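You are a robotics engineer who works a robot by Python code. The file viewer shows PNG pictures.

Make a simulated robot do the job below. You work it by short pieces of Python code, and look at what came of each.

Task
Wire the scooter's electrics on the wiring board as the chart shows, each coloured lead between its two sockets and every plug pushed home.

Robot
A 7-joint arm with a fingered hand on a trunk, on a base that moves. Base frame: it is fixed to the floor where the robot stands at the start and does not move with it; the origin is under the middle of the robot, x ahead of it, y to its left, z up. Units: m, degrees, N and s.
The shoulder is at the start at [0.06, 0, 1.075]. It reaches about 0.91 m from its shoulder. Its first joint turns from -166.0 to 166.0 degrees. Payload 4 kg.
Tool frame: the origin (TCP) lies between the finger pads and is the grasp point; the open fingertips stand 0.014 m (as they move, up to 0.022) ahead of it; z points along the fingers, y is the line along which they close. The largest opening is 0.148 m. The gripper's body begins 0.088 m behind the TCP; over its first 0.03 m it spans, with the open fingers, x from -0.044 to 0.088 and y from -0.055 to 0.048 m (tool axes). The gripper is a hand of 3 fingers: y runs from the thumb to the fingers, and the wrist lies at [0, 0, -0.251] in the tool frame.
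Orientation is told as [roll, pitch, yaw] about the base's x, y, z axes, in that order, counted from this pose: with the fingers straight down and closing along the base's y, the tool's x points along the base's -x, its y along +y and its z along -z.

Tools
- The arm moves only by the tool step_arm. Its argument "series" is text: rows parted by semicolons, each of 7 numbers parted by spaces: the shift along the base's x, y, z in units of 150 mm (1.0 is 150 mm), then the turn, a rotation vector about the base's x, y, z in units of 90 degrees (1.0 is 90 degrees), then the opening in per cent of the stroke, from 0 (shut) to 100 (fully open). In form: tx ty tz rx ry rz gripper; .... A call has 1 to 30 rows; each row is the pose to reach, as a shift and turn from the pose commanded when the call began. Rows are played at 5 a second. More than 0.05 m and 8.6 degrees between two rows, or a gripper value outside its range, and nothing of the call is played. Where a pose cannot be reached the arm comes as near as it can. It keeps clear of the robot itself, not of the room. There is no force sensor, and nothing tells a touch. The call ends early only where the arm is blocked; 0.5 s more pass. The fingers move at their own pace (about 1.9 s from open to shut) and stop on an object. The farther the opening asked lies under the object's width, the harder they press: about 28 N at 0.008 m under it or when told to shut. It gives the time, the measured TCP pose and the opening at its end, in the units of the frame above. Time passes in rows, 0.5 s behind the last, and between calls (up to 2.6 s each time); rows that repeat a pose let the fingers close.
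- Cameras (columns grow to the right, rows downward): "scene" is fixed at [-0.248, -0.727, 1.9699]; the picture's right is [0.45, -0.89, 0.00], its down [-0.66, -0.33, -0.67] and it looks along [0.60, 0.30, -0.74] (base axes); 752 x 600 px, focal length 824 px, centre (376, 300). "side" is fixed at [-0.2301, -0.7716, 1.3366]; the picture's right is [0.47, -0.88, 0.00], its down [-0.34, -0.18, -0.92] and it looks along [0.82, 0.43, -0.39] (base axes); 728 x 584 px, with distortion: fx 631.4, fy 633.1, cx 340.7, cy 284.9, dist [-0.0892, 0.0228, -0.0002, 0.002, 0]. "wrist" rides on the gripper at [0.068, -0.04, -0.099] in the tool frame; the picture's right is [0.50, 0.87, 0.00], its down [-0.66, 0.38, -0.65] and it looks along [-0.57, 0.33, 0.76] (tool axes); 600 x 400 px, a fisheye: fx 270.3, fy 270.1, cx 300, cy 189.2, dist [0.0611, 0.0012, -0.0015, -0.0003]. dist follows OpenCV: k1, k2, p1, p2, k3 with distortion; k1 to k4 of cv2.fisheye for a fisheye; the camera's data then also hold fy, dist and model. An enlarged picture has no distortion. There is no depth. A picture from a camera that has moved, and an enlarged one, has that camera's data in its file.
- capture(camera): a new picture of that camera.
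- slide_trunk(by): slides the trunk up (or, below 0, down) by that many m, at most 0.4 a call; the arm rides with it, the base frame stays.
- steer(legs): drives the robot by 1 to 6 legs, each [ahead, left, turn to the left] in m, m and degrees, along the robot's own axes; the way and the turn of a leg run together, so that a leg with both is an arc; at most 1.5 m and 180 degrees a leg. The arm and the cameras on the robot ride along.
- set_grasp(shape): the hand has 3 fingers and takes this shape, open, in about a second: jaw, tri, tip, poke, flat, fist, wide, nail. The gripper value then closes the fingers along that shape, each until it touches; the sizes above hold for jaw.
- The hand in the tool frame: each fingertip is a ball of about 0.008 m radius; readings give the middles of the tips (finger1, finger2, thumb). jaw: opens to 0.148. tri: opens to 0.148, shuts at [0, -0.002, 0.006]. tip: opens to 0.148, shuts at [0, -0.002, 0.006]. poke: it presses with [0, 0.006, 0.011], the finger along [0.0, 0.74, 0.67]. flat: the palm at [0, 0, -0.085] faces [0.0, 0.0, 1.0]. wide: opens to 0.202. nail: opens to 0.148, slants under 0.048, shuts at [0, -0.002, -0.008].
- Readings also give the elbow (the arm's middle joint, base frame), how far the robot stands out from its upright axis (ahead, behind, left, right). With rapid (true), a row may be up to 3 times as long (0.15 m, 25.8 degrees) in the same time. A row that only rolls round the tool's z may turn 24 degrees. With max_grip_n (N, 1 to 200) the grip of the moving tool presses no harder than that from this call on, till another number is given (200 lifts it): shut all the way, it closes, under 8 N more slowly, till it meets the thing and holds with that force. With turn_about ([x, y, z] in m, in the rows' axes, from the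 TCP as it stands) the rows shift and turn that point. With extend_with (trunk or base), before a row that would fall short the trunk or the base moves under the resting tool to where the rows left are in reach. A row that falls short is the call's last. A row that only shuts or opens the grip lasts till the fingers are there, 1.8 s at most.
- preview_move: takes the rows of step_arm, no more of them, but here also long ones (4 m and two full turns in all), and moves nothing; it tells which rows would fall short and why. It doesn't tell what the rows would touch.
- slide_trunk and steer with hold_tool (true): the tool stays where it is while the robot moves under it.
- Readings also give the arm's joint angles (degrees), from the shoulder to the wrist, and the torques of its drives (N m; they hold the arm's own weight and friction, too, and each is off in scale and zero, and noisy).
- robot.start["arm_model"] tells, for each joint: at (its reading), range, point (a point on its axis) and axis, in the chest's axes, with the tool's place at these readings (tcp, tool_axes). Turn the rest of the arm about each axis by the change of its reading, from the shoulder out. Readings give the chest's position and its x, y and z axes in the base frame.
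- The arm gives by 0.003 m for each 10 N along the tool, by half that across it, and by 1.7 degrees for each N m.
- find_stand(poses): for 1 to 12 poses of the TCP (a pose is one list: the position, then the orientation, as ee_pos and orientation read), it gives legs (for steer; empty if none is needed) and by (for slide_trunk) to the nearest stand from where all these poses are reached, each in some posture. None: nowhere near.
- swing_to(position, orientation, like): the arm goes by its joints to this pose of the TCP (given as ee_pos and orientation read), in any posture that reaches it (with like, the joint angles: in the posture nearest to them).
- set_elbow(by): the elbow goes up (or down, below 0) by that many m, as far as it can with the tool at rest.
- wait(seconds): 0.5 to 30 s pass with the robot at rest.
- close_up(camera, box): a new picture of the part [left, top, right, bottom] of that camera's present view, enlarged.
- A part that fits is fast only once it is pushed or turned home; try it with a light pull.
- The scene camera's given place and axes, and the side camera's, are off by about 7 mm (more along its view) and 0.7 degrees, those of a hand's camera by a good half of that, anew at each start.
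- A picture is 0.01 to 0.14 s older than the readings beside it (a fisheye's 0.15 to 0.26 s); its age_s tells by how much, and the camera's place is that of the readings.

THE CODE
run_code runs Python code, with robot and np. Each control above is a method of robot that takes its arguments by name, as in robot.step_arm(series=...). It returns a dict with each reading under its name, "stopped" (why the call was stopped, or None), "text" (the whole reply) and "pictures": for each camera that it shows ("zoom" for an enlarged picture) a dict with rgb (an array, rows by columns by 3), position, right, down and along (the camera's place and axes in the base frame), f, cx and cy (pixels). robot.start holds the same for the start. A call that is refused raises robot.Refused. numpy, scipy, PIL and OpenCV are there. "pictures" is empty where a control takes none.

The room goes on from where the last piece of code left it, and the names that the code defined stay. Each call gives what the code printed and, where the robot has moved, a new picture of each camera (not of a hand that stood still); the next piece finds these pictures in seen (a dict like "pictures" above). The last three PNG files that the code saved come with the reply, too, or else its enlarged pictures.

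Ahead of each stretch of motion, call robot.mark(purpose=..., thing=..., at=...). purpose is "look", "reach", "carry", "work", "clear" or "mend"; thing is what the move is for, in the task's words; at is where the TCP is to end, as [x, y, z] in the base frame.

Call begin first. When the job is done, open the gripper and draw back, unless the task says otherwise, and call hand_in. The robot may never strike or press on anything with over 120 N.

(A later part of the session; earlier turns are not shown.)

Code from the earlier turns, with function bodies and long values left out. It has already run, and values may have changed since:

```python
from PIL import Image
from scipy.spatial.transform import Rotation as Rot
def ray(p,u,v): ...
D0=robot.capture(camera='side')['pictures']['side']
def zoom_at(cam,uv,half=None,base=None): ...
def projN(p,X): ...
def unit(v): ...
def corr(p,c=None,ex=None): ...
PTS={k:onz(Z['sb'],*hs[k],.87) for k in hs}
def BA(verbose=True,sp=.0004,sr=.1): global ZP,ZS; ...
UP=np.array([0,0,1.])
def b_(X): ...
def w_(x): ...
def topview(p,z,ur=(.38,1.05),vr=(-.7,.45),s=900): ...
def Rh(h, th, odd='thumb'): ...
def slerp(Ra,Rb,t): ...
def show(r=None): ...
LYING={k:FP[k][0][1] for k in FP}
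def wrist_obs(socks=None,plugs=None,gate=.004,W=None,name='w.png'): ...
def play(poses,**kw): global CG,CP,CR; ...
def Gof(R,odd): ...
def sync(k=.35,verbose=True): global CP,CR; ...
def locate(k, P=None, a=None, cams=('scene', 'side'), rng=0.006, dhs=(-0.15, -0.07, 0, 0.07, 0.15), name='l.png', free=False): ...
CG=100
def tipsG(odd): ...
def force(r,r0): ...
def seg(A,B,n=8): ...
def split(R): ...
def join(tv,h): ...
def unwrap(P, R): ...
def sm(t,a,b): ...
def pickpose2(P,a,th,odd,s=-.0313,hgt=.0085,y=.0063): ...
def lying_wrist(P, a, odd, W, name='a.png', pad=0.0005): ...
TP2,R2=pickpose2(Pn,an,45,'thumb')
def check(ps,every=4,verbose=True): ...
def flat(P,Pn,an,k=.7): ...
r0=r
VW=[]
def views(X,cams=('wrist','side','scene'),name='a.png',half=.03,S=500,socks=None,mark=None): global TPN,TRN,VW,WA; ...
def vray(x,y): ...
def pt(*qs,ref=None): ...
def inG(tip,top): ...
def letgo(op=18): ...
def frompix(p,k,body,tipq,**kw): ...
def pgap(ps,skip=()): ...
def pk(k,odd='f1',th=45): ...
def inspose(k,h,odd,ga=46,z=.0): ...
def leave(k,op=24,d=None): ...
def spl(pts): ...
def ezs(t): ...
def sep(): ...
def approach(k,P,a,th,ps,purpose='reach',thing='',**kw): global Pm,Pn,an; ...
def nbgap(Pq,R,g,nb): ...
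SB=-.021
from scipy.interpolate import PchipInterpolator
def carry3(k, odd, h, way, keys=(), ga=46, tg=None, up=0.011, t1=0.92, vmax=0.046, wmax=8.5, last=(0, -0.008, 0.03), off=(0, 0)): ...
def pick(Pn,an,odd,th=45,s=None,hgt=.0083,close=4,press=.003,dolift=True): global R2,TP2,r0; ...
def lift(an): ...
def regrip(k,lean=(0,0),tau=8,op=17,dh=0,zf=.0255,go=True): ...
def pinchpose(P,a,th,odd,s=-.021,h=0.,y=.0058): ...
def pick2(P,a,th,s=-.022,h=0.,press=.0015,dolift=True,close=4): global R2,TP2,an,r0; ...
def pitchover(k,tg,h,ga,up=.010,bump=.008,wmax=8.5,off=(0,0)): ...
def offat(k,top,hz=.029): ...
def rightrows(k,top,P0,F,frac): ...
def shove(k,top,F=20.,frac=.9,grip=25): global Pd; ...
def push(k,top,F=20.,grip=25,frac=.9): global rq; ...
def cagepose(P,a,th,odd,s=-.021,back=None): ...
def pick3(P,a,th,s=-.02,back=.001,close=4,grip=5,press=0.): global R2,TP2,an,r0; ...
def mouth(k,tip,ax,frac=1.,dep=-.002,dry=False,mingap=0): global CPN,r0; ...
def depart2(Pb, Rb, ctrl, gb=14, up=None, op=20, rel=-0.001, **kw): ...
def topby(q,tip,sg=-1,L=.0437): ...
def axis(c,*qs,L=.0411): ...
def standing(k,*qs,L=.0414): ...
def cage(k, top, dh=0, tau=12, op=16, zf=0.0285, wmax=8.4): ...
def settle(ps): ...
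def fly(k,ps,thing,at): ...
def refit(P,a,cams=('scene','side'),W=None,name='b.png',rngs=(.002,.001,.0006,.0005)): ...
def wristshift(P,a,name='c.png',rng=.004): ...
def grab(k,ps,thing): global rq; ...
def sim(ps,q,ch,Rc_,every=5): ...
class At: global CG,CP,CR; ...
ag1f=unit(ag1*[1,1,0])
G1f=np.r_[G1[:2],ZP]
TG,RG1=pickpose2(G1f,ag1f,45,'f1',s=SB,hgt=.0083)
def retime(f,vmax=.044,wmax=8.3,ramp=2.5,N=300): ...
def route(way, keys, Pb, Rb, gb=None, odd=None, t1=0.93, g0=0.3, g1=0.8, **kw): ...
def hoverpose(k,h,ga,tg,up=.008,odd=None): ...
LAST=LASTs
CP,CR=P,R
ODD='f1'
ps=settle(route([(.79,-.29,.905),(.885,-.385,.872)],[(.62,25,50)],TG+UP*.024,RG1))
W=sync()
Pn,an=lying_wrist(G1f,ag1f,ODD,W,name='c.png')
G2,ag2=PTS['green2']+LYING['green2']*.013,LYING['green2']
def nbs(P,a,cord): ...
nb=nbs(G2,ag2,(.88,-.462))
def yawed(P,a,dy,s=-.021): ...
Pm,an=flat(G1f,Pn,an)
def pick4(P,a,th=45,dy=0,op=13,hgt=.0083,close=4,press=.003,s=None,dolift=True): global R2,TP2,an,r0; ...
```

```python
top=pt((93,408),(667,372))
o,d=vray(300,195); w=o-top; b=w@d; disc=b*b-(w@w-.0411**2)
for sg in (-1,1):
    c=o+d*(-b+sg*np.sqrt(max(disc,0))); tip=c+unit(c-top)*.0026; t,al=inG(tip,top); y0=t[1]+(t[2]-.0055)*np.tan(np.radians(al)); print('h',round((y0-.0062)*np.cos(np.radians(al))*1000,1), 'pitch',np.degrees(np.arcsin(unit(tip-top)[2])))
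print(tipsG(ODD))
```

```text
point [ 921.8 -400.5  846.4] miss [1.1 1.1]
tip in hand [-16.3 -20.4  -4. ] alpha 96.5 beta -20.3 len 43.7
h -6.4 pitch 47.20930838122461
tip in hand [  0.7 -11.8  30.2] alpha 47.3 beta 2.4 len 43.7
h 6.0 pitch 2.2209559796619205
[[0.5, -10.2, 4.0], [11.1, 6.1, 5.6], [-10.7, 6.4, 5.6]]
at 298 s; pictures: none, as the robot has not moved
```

```python
tgG=np.array([0,-.0125,.030]); H=PTS['BNEG']
Pb,Rb=hoverpose('BNEG',185,45,tgG)
psG=route([(.84,-.392,.88),(.70,-.285,.905),(.665,-.05,.925),(.685,.16,.945),tuple(b_(Pb)+[-.014,-.016,.024])],[(.2,28,43),(.42,62,38),(.62,82,28),(.8,130,0)],Pb,Rb,t1=.97,vmax=.04)
psG=settle(psG); check(psG); pgap(psG)
i0=min(range(len(psG)),key=lambda i:abs(b_(psG[i][0])[1]+.10)); print(i0,len(psG))
robot.mark(purpose='carry',thing='green plug to BATTERY NEG',at=Pb.tolist())
r=play(psG[:i0+1]); print(sep(),tipsG(ODD)); show()
views(CP+Gof(CR,ODD)@np.array([0,-.004,.016]),half=.032)
```

```text
3 [50 44 33 71 16 41  0] [ 0.828 -0.388  0.882] 0.052
   7 [ 66  31  48  93  21  51 -21] [ 0.705 -0.294  0.904] 0.103
   11 [ 57  25  55  99  16  58 -23] [ 0.664 -0.142  0.917] 0.086
   15 [ 30  29  53  85   0  66 -10] [0.668 0.005 0.932] 0.04
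   19 [  0  40  48  60 -23  86 -15] [0.676 0.094 0.942] 0.122
   23 [-20  49  45  40 -37  96 -36] [0.686 0.167 0.945] 0.205
   27 [-20  41  45  63 -50  72 -44] [0.695 0.22  0.94 ] 0.264
   31 [-29  43  37  71 -71  58 -40] [0.716 0.282 0.912] 0.304
   34 [-30  46  36  68 -73  58 -40] [0.726 0.291 0.896] 0.301
rows 35 ik err 0.0001 shelf gap 0.028 joint margin 16 lowest [24, 29, 37, 45, 51, 57, 62, 67, 70, 74, 76, 79, 83, 86, 91, 95, 98, 101, 104, 106, 108, 109, 110, 109, 107, 106, 104, 101, 98, 93, 81, 68, 56, 52, 51]
least gap ('plugBPOS', 12) at row 33 of 35 [144, 142, 141, 147, 160, 177, 196, 219, 230, 196, 162, 129, 101, 74, 60, 58, 62, 65, 65, 65, 67, 68, 69, 60, 54, 49, 48, 46, 42, 36, 24, 19, 15, 12, 12]
12 35
15.807909412695912 [[-0.4, -8.5, 4.0], [7.8, 6.0, 4.3], [-7.9, 4.2, 3.9]]
t 301.2 tcp(b) [ 0.6651 -0.1029  0.9201] ori [17.6, 27.6, -89.9] open 0.0095 q [52.0, 25.2, 56.1, 96.7, 11.6, 58.6, -17.3] elbow [ 0.3106 -0.2669  1.2097] chest [ 0.1256 -0.1593  0.9148]
tips [ 7.6  3.9  4.  -9.1  3.8  4.3  0.3 -9.   3.9] tau [0.13, -13.98, 3.64, -5.09, 0.55, 0.02, -0.06]
at 301 s; pictures: scene, wrist, side, a.png
```

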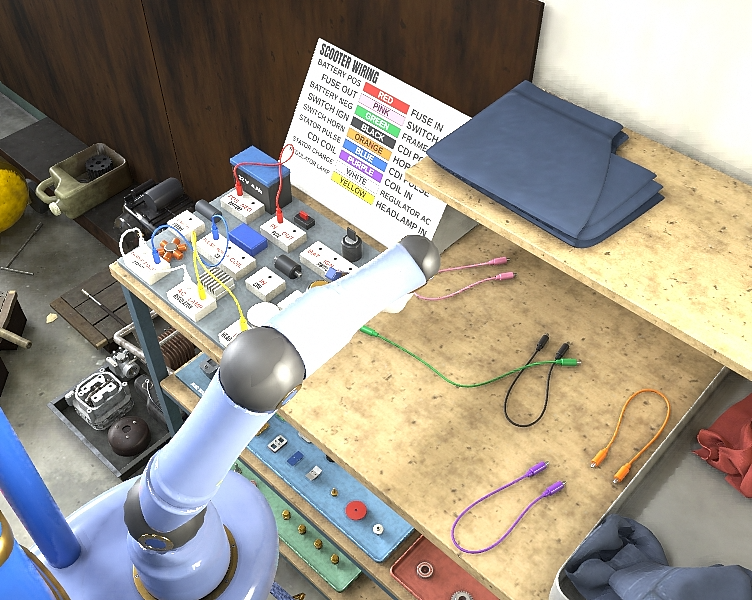

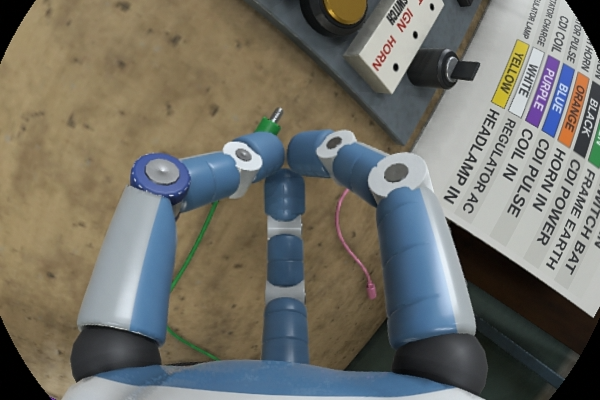

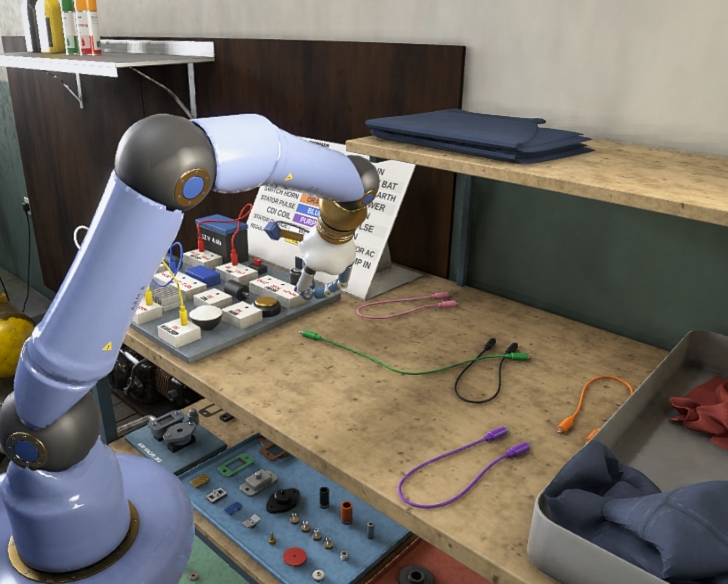

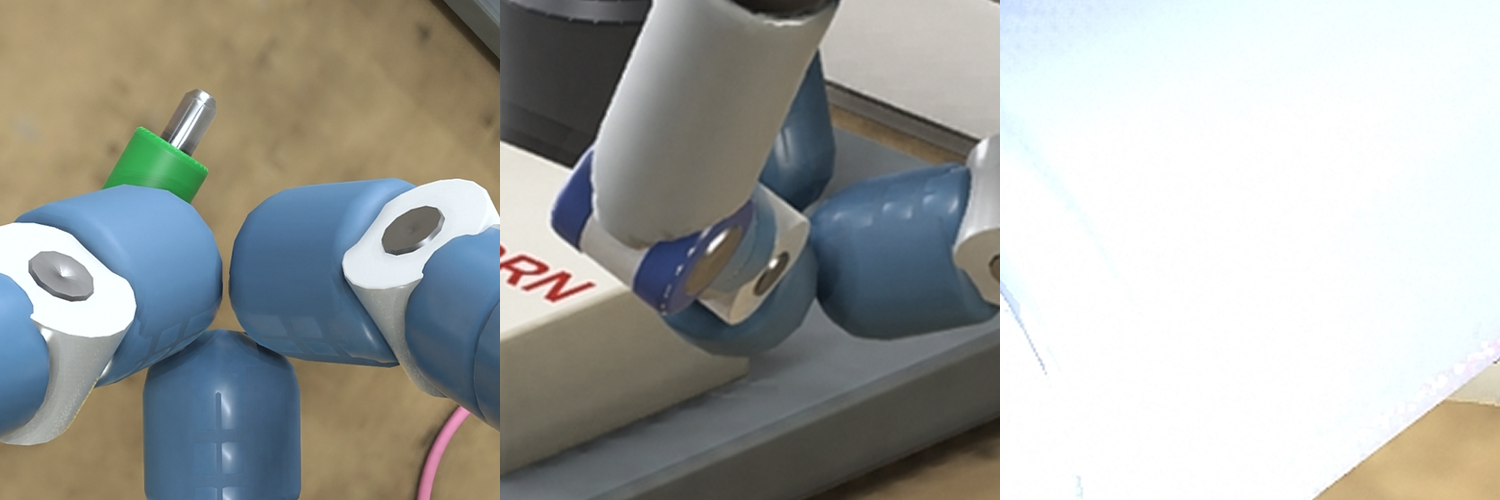

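```python
G1,ag1=frompix(corr(D0),'green1',(312,336),(301,333),name=None,rng=.008,cams=('side',))
views(w_([.85,-.40,ZP]),cams=('side','scene'),half=.06,S=700,name='a.png')
im=topview(corr(zoom_at('scene',(465,365),140)),ZP,(.58,.95),(-.5,-.05),s=1800); Image.fromarray(im).save('b.png')
views(G1-ag1*.013,cams=('wrist','side'),half=.04,S=500,name='c.png')
```

```text
green1 front(b) [ 0.6756 -0.0683  0.8187] hd 104.8 pitch 1.6 0.01 114
at 301 s; pictures: a.png, b.png, c.png
```

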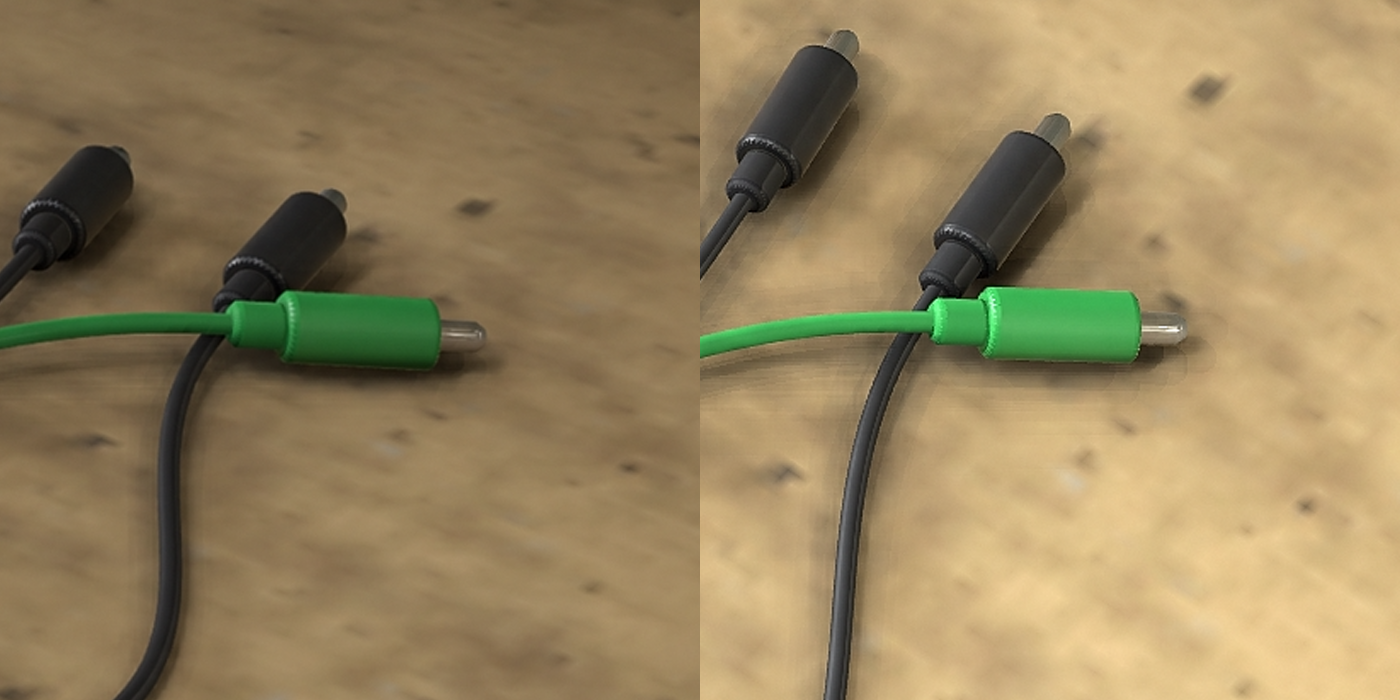

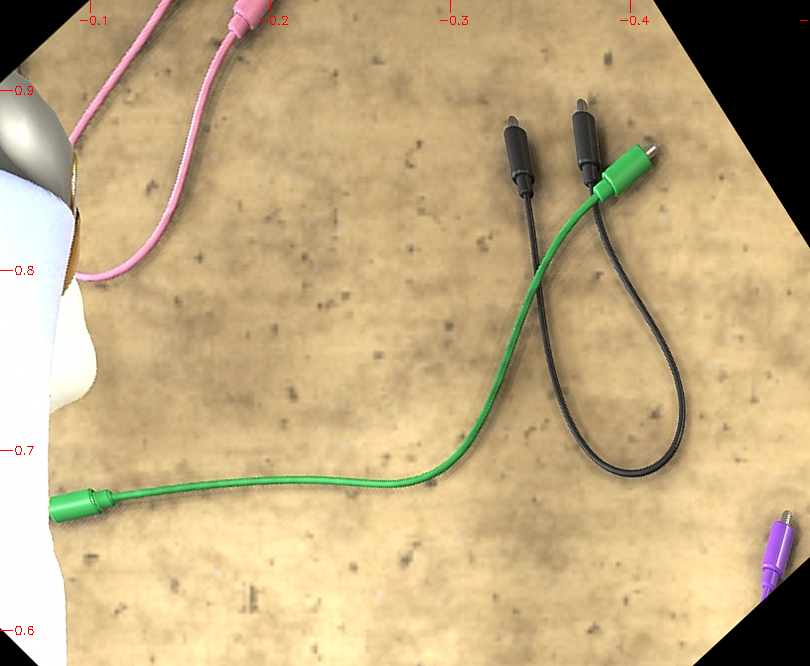

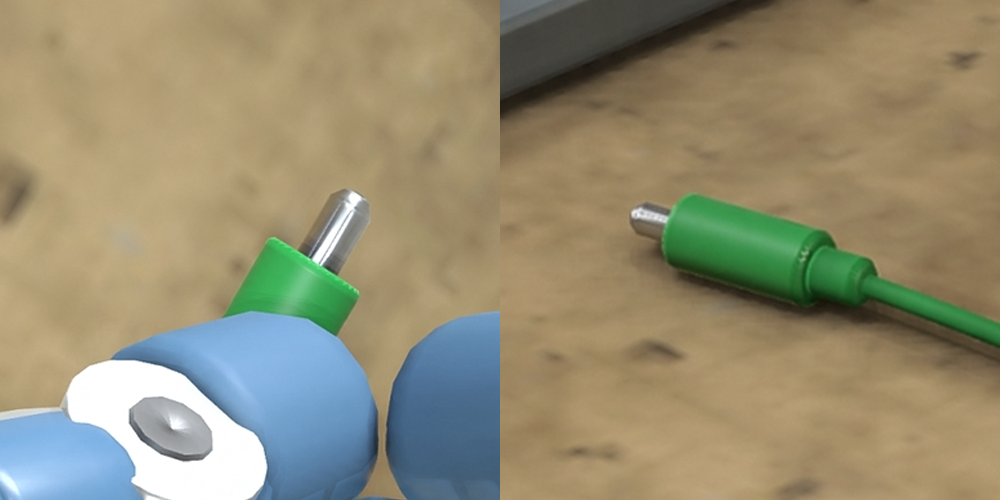

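```python
o,d=ray(corr(D0),*projN(corr(D0),G1)[0]); G1=o+d*((ZP+.0004-o[2])/d[2]); ag1=unit(ag1*[1,1,0])
G1,ag1=locate('green1',G1,ag1,cams=('side',),free=False,name='b.png',rng=.002,dhs=(0,))
ODD='thumb'; G1f=np.r_[G1[:2],ZP]
TG,RG1=pickpose2(G1f,ag1,45,'thumb',s=SB,hgt=.0083)
ps=settle(route([tuple(b_((CP+TG)/2+UP*.016))],[],TG+UP*.02-ag1*.003,RG1,gb=14,t1=.95,g0=.05,g1=.5)); check(ps); pgap(ps)
```

```text
green1 front(b) [ 0.6665 -0.0782  0.8256] hd 102.4 pitch 0.0 0.02 112
   3 [47 28 50 93 14 64  2] [ 0.665 -0.102  0.912] 0.057
   7 [40 33 42 88 18 71 29] [ 0.666 -0.101  0.899] 0.033
   11 [35 38 35 82 22 77 57] [ 0.669 -0.1    0.879] 0.029
   15 [33 42 32 81 22 78 65] [ 0.671 -0.101  0.856] 0.047
rows 16 ik err 0.0 shelf gap 0.027 joint margin 37 lowest [82, 80, 76, 72, 68, 64, 60, 56, 51, 47, 42, 37, 30, 22, 16, 16]
least gap ('board', 62) at row 14 of 16 [101, 100, 98, 96, 94, 91, 89, 86, 84, 81, 77, 73, 69, 64, 62, 62]
at 301 s; pictures: b.png
```

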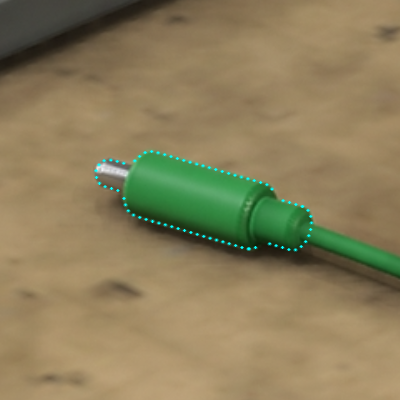

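```python
robot.mark(purpose='mend',thing='fallen green plug',at=TG.tolist())
r=play(ps); show(); W=sync()
try: Pn,an=lying_wrist(G1f,ag1,ODD,W,name='c.png')
except Exception as e: print('wrist fit failed'); Pn,an=G1f,ag1
Gn,agn=refit(G1,ag1)
```

```text
t 304.7 tcp(b) [ 0.6719 -0.1009  0.856 ] ori [-45.0, -0.1, 176.6] open 0.0207 q [32.9, 41.8, 32.3, 80.9, 22.0, 78.1, 65.1] elbow [ 0.4059 -0.2781  1.1449] chest [ 0.1268 -0.16    0.9151]
tips [ 15.8   8.4   5.8 -15.3   8.2   5.7   0.4 -18.7   5.7] tau [0.23, -23.15, 3.48, -4.35, 0.69, 0.32, -0.08]
err mm [ 0.6 -0.5  0.7] deg [-0.06  0.1   0.15]
wrist sees it off by [-0.3  0.6  0. ] turn -1.6 0.07 37
front(b) [ 0.6792 -0.0643  0.8157] hd 105.1 pitch 1.3 0.14 66
at 305 s; pictures: scene, wrist, side, c.png, b.png
```

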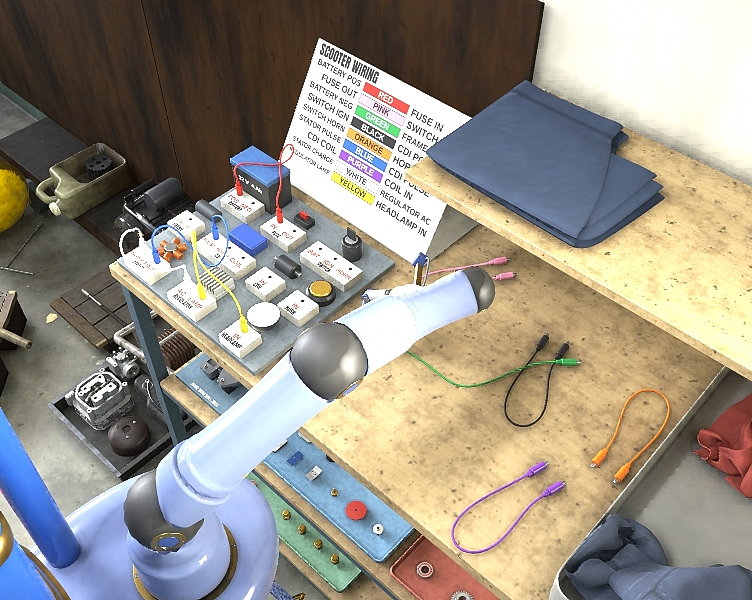

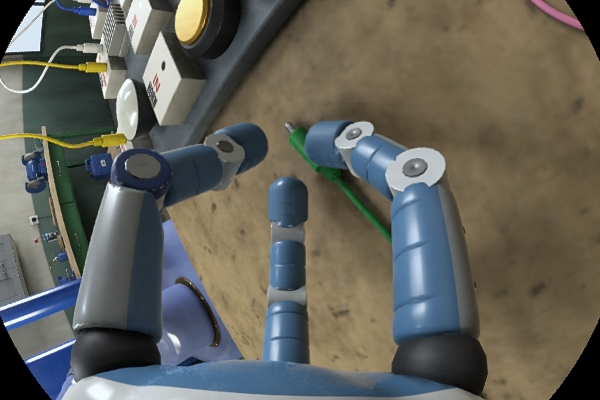

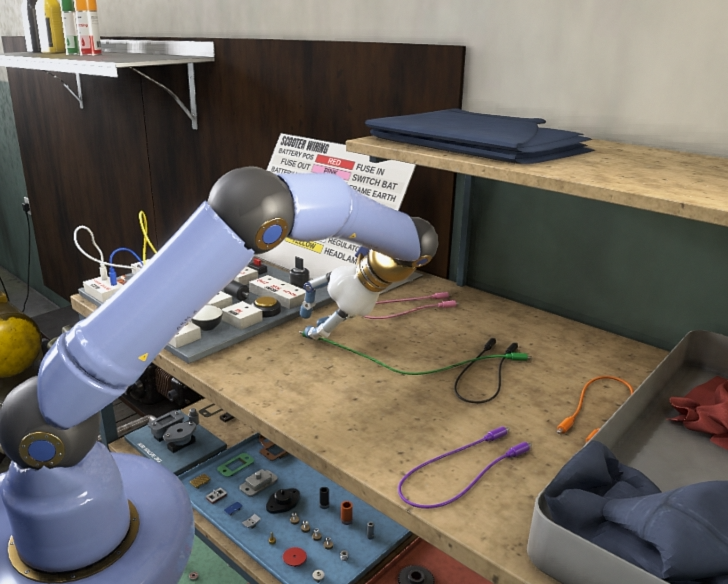

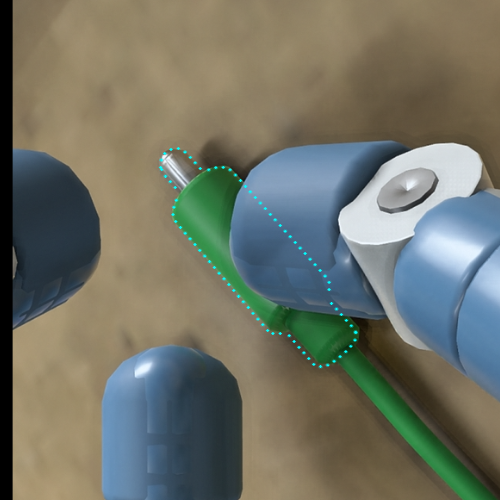

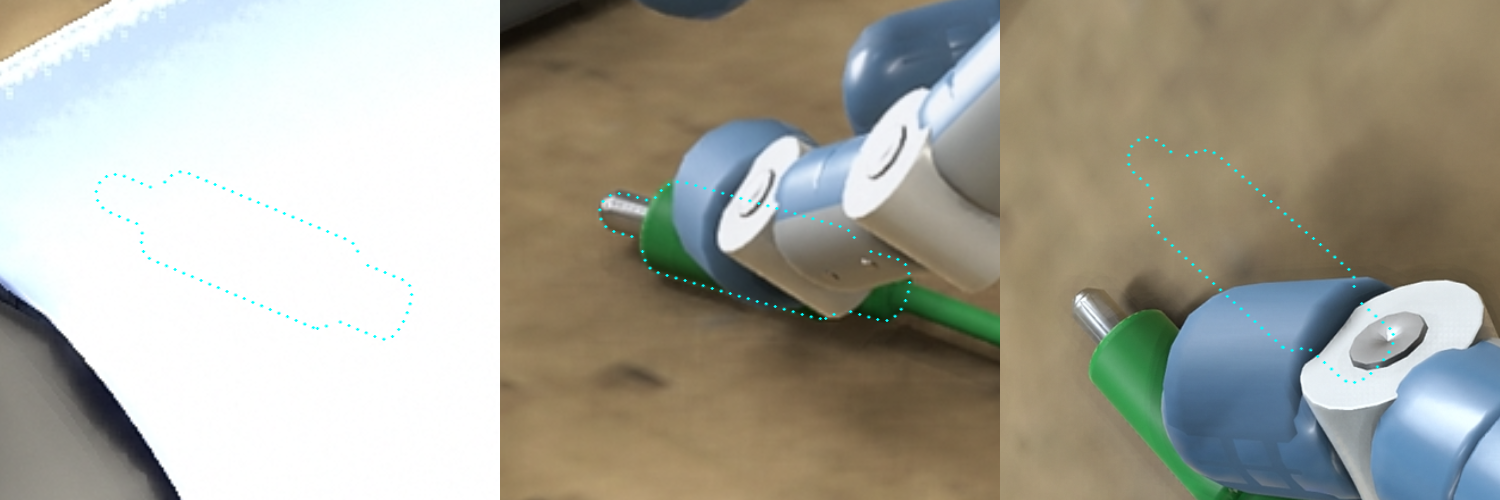

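```python
Pm,an=flat(G1f,Pn,unit(an+ag1))
pick4(Pm,an,44,dy=0,op=14)
```

```text
tcp-cmd [-1.6 -1.   2. ] F [ 0.9 -0.7  4.2] tips [[13.7, 4.1, 3.6], [-11.0, 2.9, 4.7], [0.3, -11.3, 3.8]] open 0.0141 sep 24.8
lifted: tips [[12.3, 4.2, 4.8], [-11.0, 2.9, 4.7], [0.7, -9.7, 4.3]] open 0.0131 sep 23.3
at 307 s; pictures: scene, wrist, side, b.png, a.png
```

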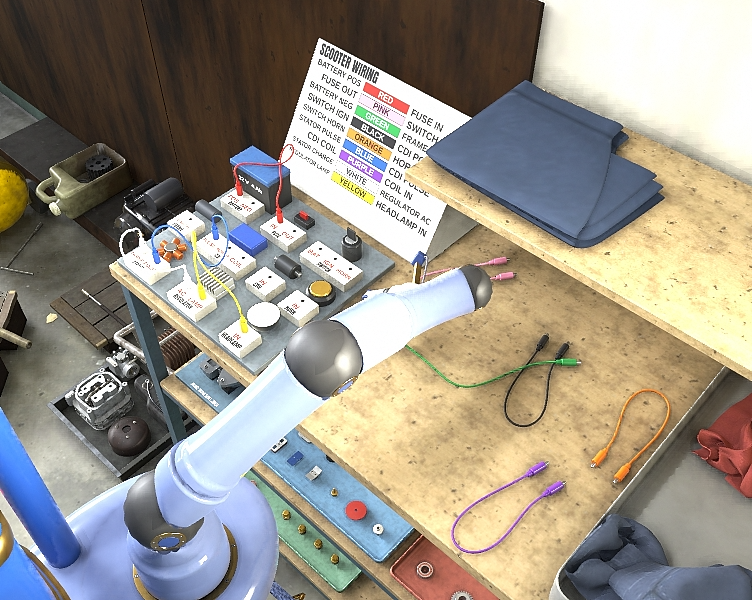

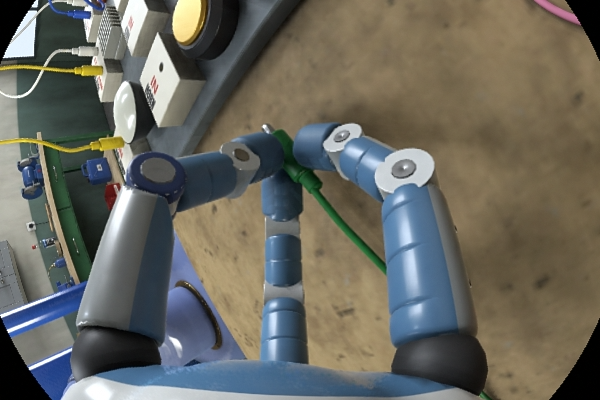

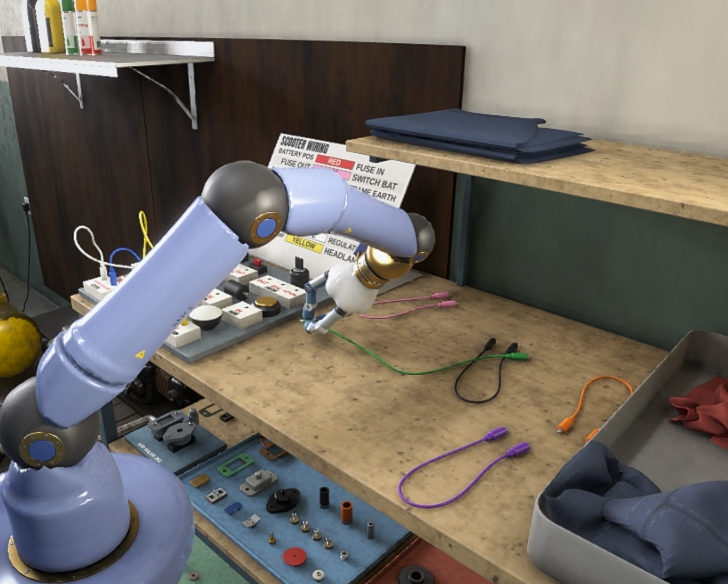

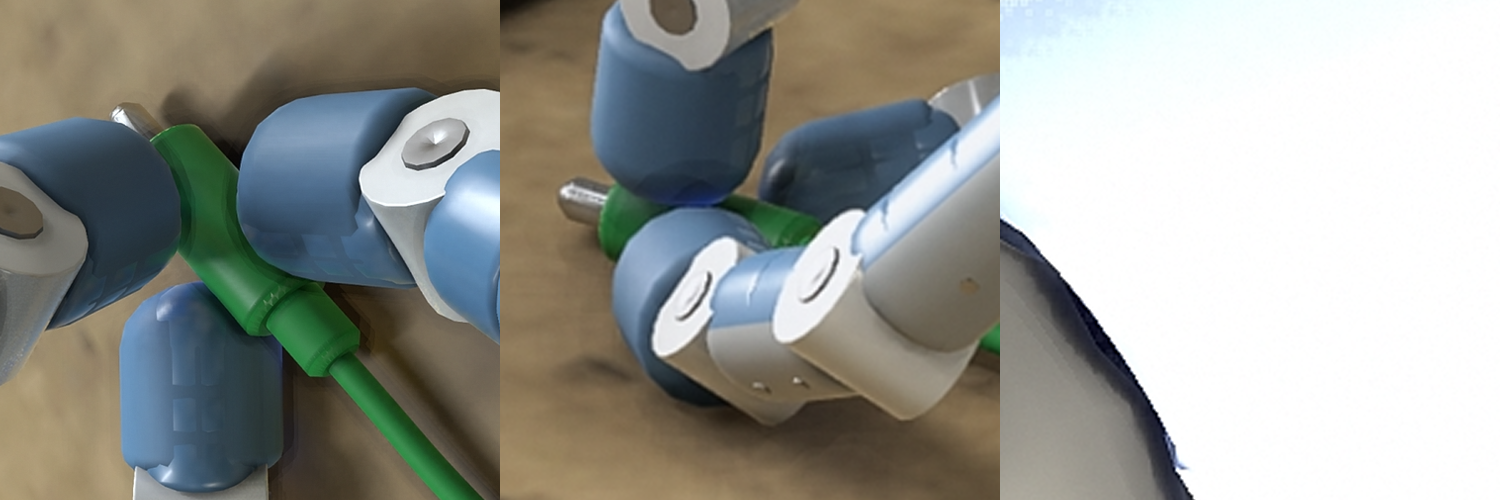

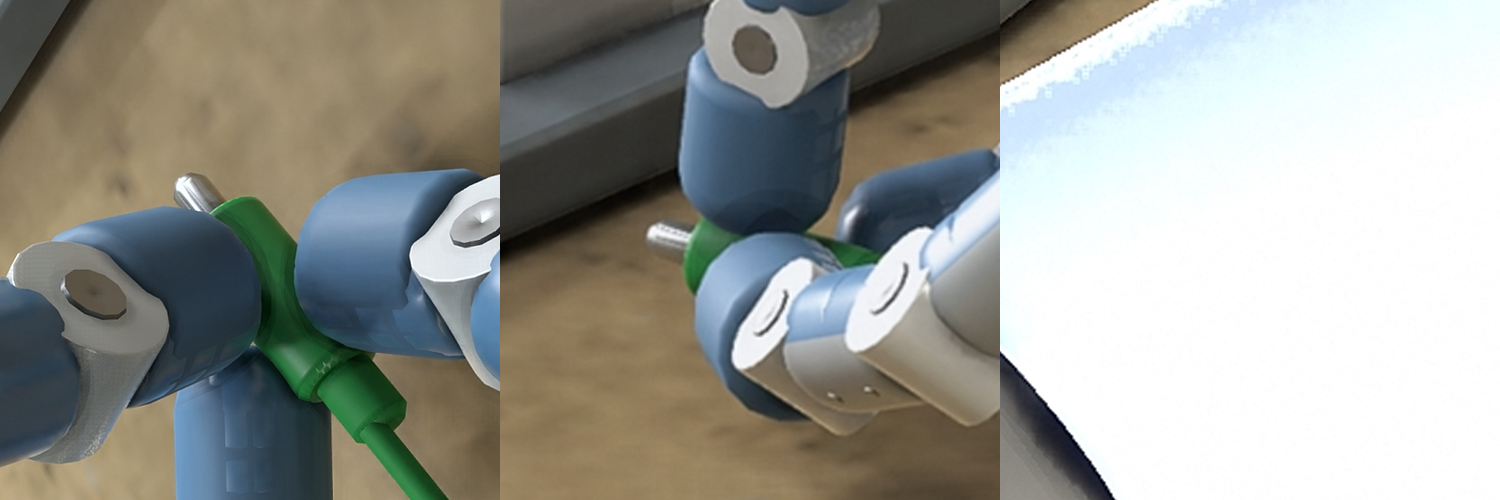

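```python
tip=pt((183,178),(648,236)); top=topby((383,424),tip); tg,al=inG(tip,top)
tgG=np.array([0,-.0135,.0295]); Pb,Rb=hoverpose('BNEG',185,43,tgG)
ps=settle(route([(.662,-.075,.89),(.660,.0,.922),(.678,.15,.94),tuple(b_(Pb)+[-.016,-.012,.024])],[(.17,86,44),(.45,90,34),(.74,130,3)],Pb,Rb,t1=.97,vmax=.036)); check(ps,every=3); pgap(ps)
```

```text
point [663.9 -72.1 849.6] miss [0.2 0.2]
tip in hand [  1.4 -15.   28.9] alpha 44.5 beta 2.0 len 43.7
   2 [35 28 34 95 32 66 74] [ 0.66  -0.064  0.898] 0.056
   5 [21 25 34 90 27 62 91] [0.663 0.037 0.93 ] 0.042
   8 [ -2  33  31  69   5  72 107] [0.674 0.124 0.939] 0.09
   11 [-22  49  27  37 -13  94 100] [0.682 0.176 0.94 ] 0.177
   14 [-35  62  24  10 -23 107  81] [0.691 0.219 0.939] 0.242
   17 [-35  49  23  37 -29  84  71] [0.698 0.246 0.935] 0.274
   20 [-38  40  19  60 -41  61  68] [0.707 0.27  0.927] 0.31
   23 [-42  42  14  66 -52  51  71] [0.725 0.29  0.9  ] 0.325
   25 [-42  43  14  65 -53  51  71] [0.728 0.291 0.896] 0.324
rows 26 ik err 0.0152 shelf gap 0.038 joint margin 6 lowest [27, 40, 60, 75, 85, 92, 97, 100, 102, 103, 104, 104, 104, 104, 103, 102, 100, 97, 94, 91, 86, 79, 69, 59, 55, 55]
least gap ('lid', 7) at row 24 of 26 [64, 63, 58, 48, 49, 56, 58, 59, 60, 61, 63, 56, 48, 44, 40, 35, 34, 35, 34, 33, 30, 24, 16, 10, 7, 7]
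at 307 s; pictures: none, as the robot has not moved
```

```python
def Rw(h,tilt,wd):
    # thumb heading h; the wrist leans by tilt towards bench heading wd
    return join(split(Rh(wd,-tilt))[0],h)
def route(way,keys,Pb,Rb,gb=None,odd=None,t1=.93,g0=.3,g1=.8,**kw):
    odd=odd or ODD; Pa,Ra,ga=CP.copy(),CR.copy(),CG; gb=ga if gb is None else gb
    c,L=spl([Pa]+[w_(x) for x in way]+[Pb]); ts=[0]+[x[0] for x in keys]+[t1,1]; Rs=[Ra]+[Rh(x[1],x[2],odd) if len(x)==3 else Rw(*x[1:]) for x in keys]+[Rb,Rb]
    Y=np.array([np.r_[unwrap(c(t),R)] for t,R in zip(ts,Rs)]); I=PchipInterpolator(ts,Y)
    return retime(lambda t:(c(t),join(I(t)[:3],I(t)[3]),ga+(gb-ga)*sm(t,g0,g1)),**kw)
Pb,Rb=hoverpose('BNEG',183,44,tgG)
ps=settle(route([(.662,-.075,.89),(.662,.0,.922),(.68,.15,.94),tuple(b_(Pb)+[-.018,-.012,.024])],[(.17,88,44),(.45,96,34,-105),(.74,135,28,-145)],Pb,Rb,t1=.97,vmax=.036)); check(ps,every=3); pgap(ps)
print([round(np.degrees(np.arcsin((Gof(R,ODD)@np.array([0,-np.sin(.75),np.cos(.75)]))[2]))) for P,R,g in ps])
```

```text
2 [34 29 34 93 31 68 75] [ 0.66  -0.059  0.901] 0.05
   5 [21 22 35 94 27 56 86] [0.666 0.041 0.931] 0.058
   8 [ 3 23 33 88  7 49 95] [0.677 0.128 0.939] 0.122
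   11 [-11  26  30  81 -12  49  95] [0.684 0.183 0.94 ] 0.2
   14 [-23  30  26  76 -29  51  91] [0.691 0.225 0.938] 0.259
   17 [-32  34  23  73 -45  52  84] [0.698 0.256 0.932] 0.302
   20 [-40  41  19  67 -57  55  76] [0.717 0.287 0.91 ] 0.327
   23 [-40  44  19  65 -58  54  76] [0.727 0.292 0.896] 0.324
rows 24 ik err 0.0002 shelf gap 0.041 joint margin 39 lowest [27, 42, 63, 77, 86, 92, 96, 98, 100, 100, 101, 101, 101, 101, 101, 98, 95, 92, 88, 80, 69, 59, 55, 55]
least gap ('lid', 9) at row 22 of 24 [64, 63, 57, 47, 49, 56, 56, 57, 58, 59, 61, 55, 50, 48, 46, 44, 41, 37, 29, 23, 19, 12, 9, 9]
[-3, -3, -3, -4, -6, -10, -14, -19, -23, -28, -33, -38, -43, -48, -54, -60, -66, -73, -79, -86, -89, -89, -89, -89]
at 307 s; pictures: none, as the robot has not moved
```

```python
H=PTS['BNEG']; robot.mark(purpose='carry',thing='green plug to BATTERY NEG',at=Pb.tolist())
r=play(ps); print(sep(),tipsG(ODD)); show()
views(H+UP*.024,half=.034,socks=['BNEG'],mark=H)
```

```text
22.7618101213414 [[12.1, 6.7, 5.7], [-10.2, 2.6, 3.7], [0.7, -9.7, 4.3]]
t 312.5 tcp(b) [0.7249 0.2907 0.8948] ori [44.0, 0.3, -103.2] open 0.0131 q [-40.8, 43.3, 17.2, 65.1, -56.9, 53.4, 75.7] elbow [0.3715 0.0165 1.1357] chest [ 0.1263 -0.1592  0.9141]
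tips [ 12.1   6.7   5.7 -10.2   2.6   3.7   0.7  -9.7   4.3] tau [0.03, -26.4, 1.12, -5.29, -0.49, -0.25, -0.02]
BNEG 0.7 ok;
at 313 s; pictures: scene, wrist, side, a.png
```

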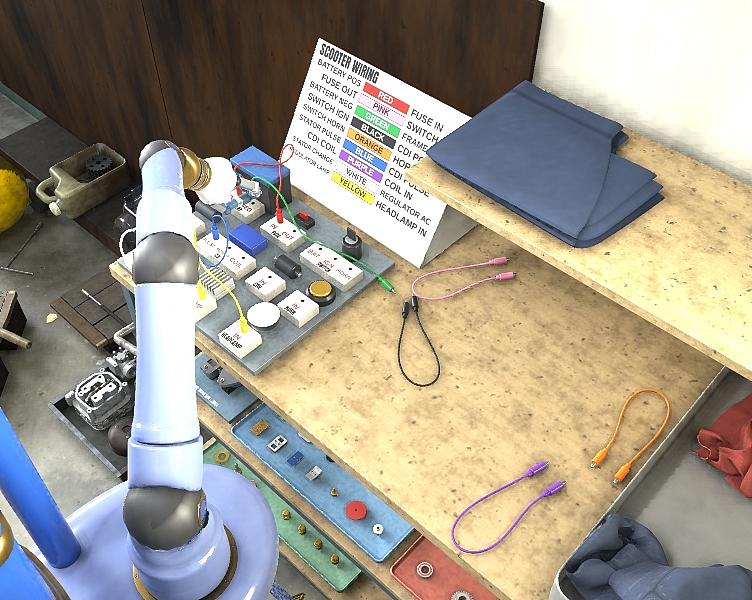

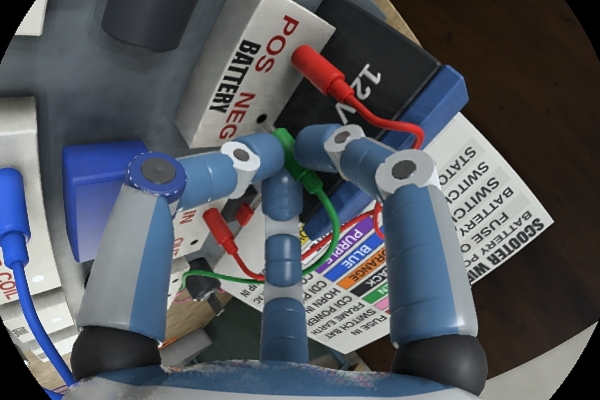

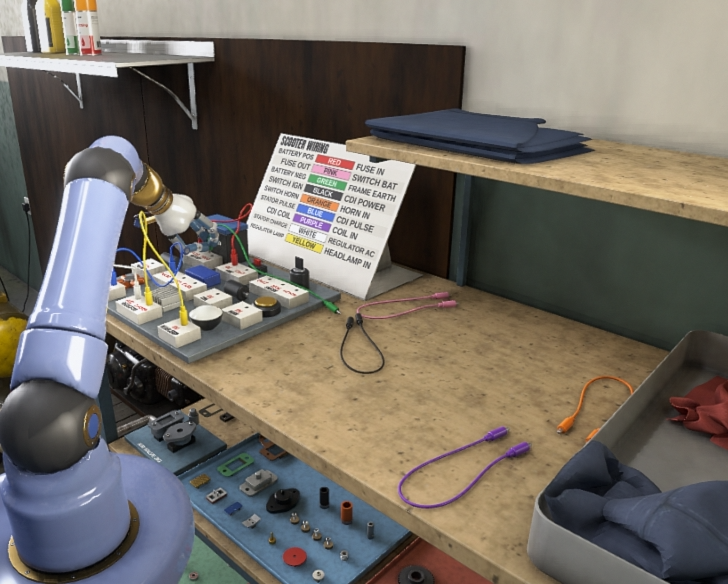

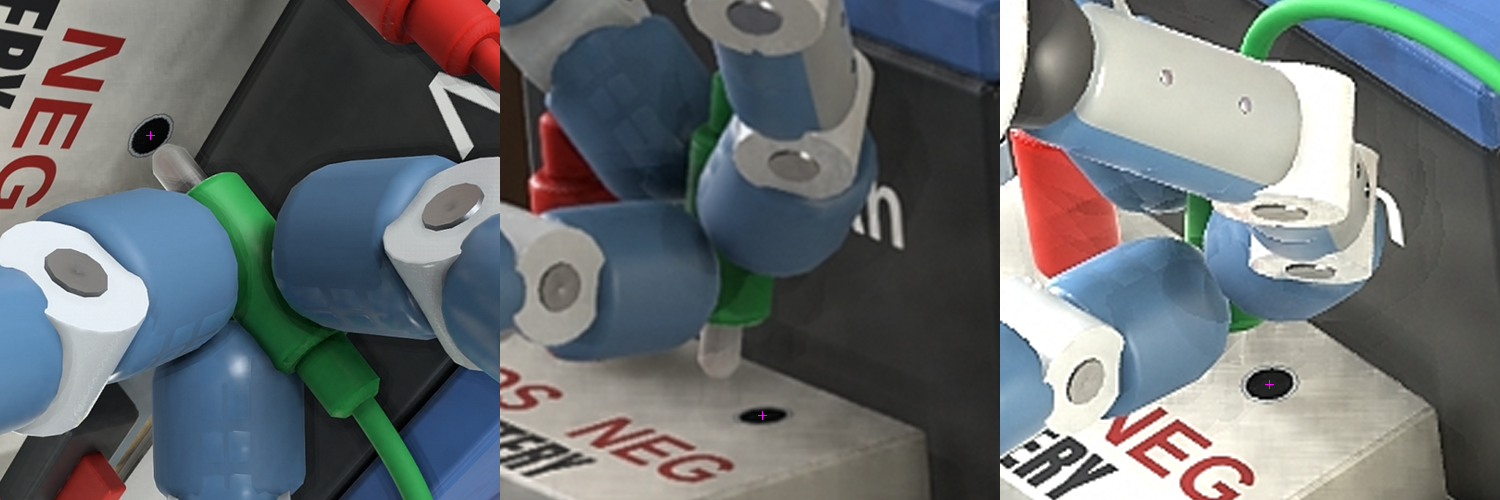

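```python
c=pt((170,162),(719,358),ref=H); tip,ax,top=axis(c,(357,400)); print([projN(v[0],top)[0]*0+(projN(v[0],top)[0]-v[1])*v[2] for v in VW]); mouth('BNEG',tip,ax,1.,dry=True)
```

```text
point [-4.8  2.3  8.9] miss [0.1 0.1]
lean [ 8.4 -8. ] res 0.0 tip [-5.1  2.7  6.3]
tip in hand [  3.4 -16.4  27.7] alpha 52.0 beta 8.1 len 43.7
[array([356.978 , 400.0237]), array([258.4027,  77.3384]), array([252.5062, 112.8936])]
[('plugBPOS', 1), ('bBATT', 8), ('lid', 11)] tilt 52
not moved
at 313 s; pictures: none, as the robot has not moved
```

```python
tip,ax,top=axis(c,(357,400),(745,77)); f=mouth('BNEG',tip,ax,.9,dep=-.004,mingap=-1)
views(H+UP*.020,half=.03,mark=H)
```

```text
lean [ 6.3 -6.8] res 0.2 tip [-5.1  2.6  6.3]
tip in hand [  3.3 -16.3  27.8] alpha 50.0 beta 6.8 len 43.7
[('plugBPOS', 1), ('bBATT', 8), ('lid', 9)] tilt 50
F [0.2 0.4 1.7] tips [[12.1, 6.7, 5.7], [-9.6, 2.9, 3.5], [0.7, -9.7, 4.3]] lag [-1.6 -1.8  0.5]
at 316 s; pictures: scene, wrist, side, a.png
```

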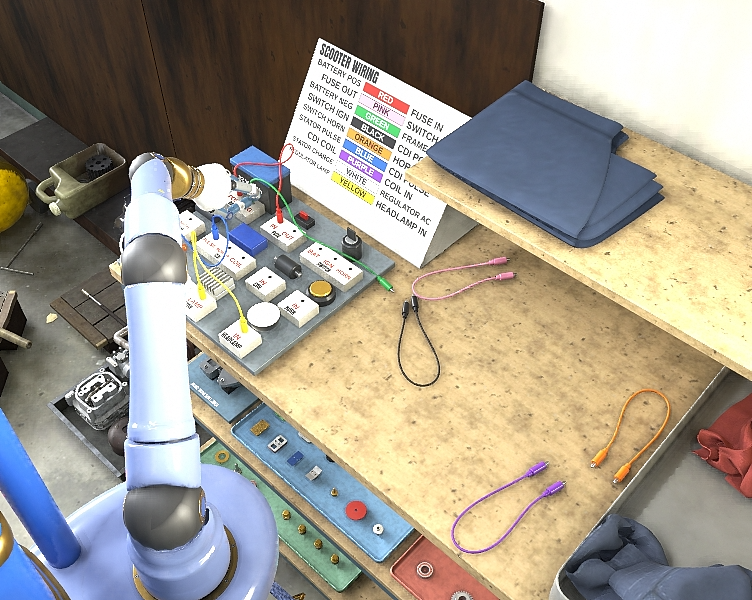

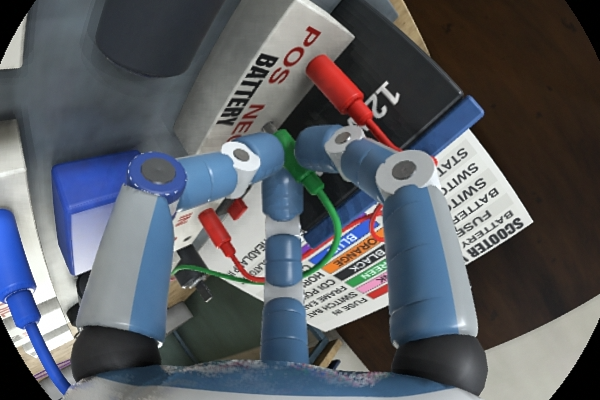

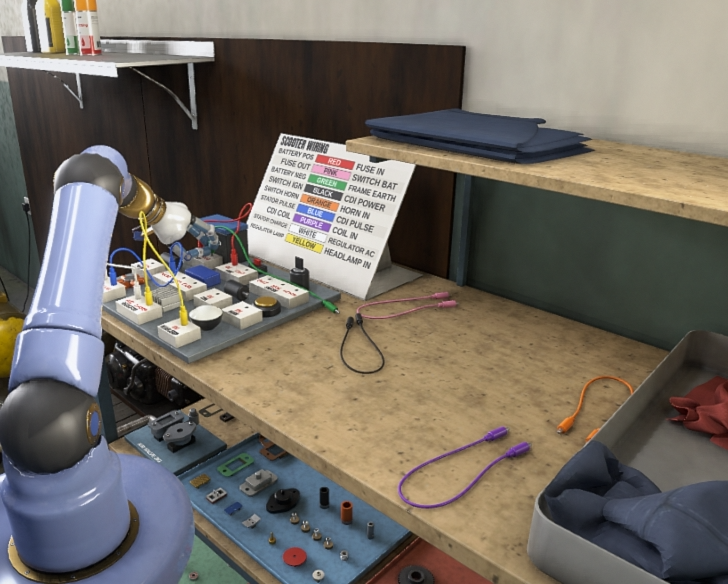

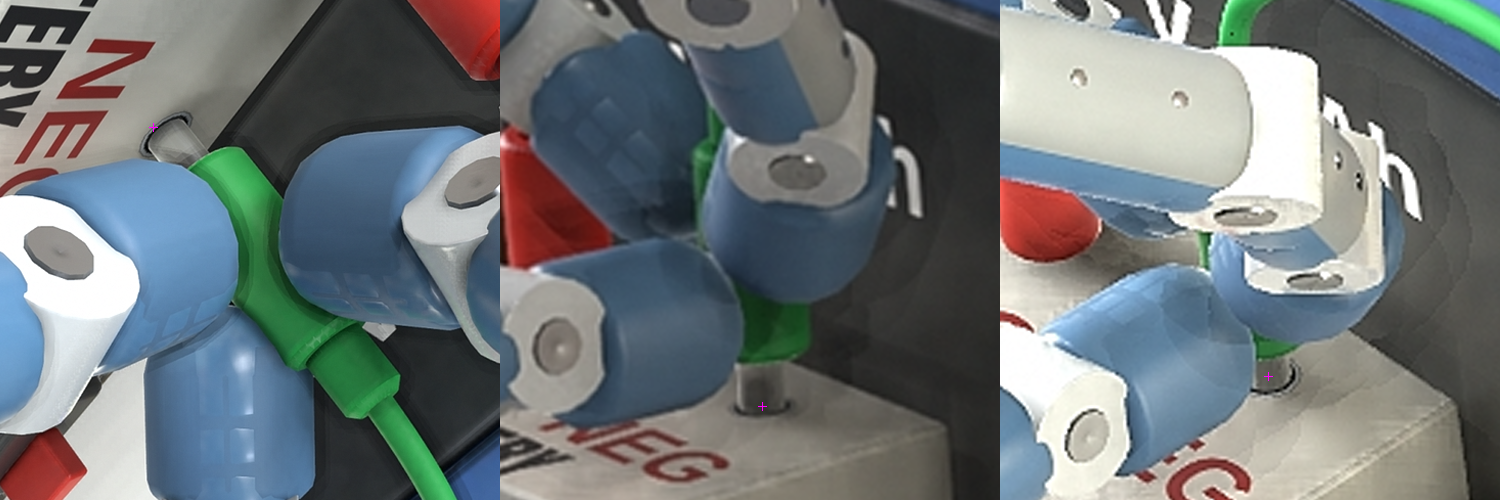

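```python
r=play([(CP+w_([.0004,.0003,-.001]),CR,CG),(CP+w_([.0006,.0005,-.0022]),CR,CG)]); f=force(r,r0); print(f,sep(),tipsG(ODD))
views(H+UP*.020,half=.03,mark=H)
```

```text
[-0.5  0.1  3.5] 23.38097517213514 [[11.8, 6.9, 5.0], [-11.3, 3.4, 4.1], [0.7, -9.7, 4.3]]
at 321 s; pictures: scene, wrist, side, a.png
```

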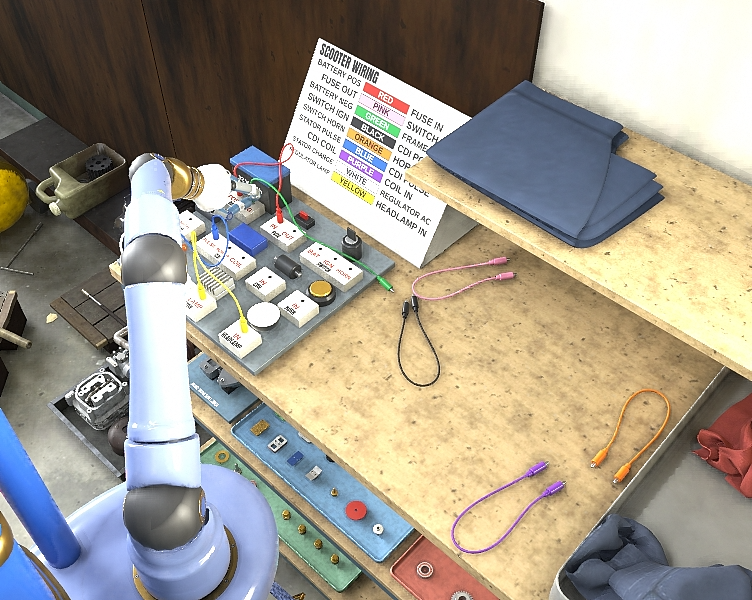

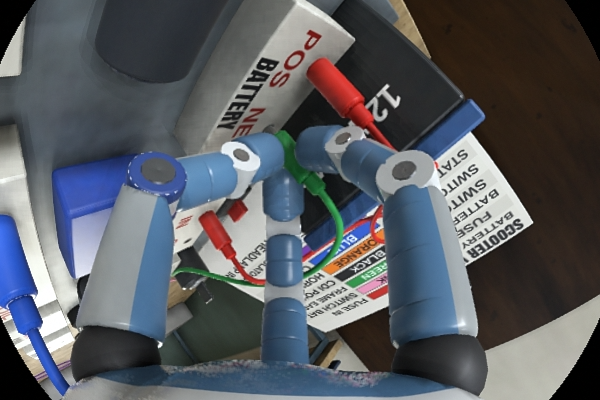

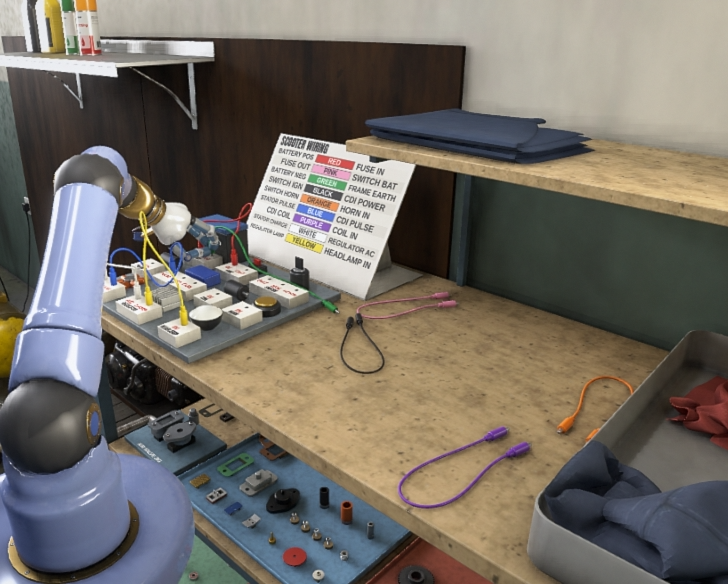

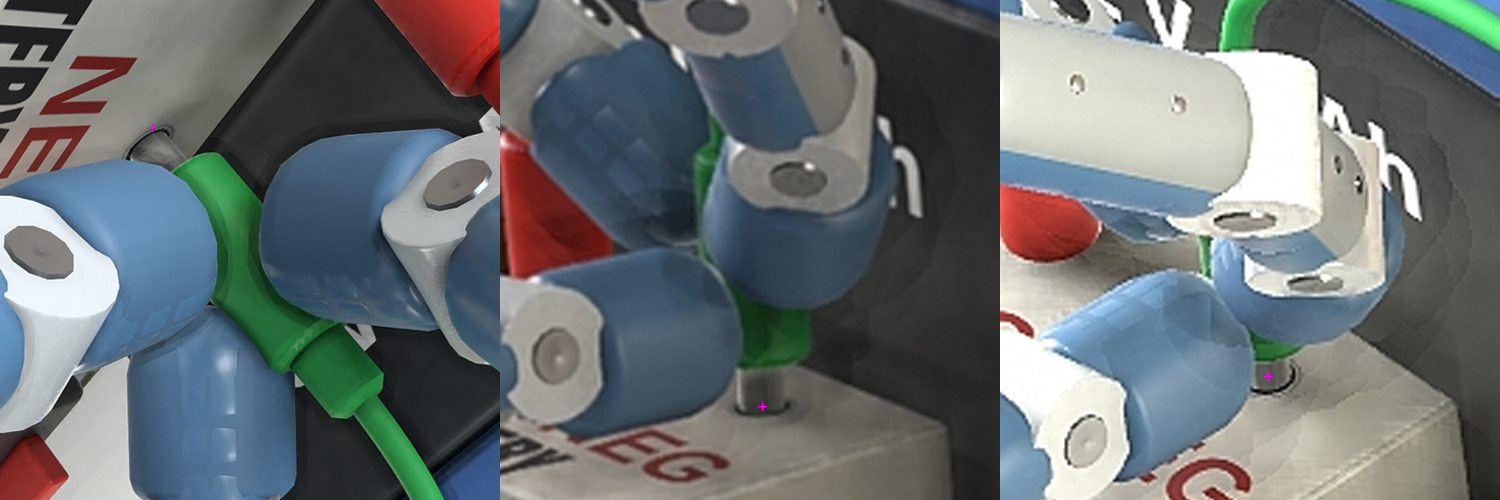

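```python
robot.mark(purpose='reach',thing='green plug in BATTERY NEG, three-finger grip for the push',at=(H+UP*.0235).tolist())
letgo(13)
views(H+UP*.022,half=.034,socks=['BNEG'],mark=H)
```

```text
open 0.0195 [[15.0, 8.4, 6.0], [-16.1, 8.9, 6.2], [-0.1, -16.9, 6.4]]
BNEG 2.3 NO;
at 323 s; pictures: scene, wrist, side, a.png
```

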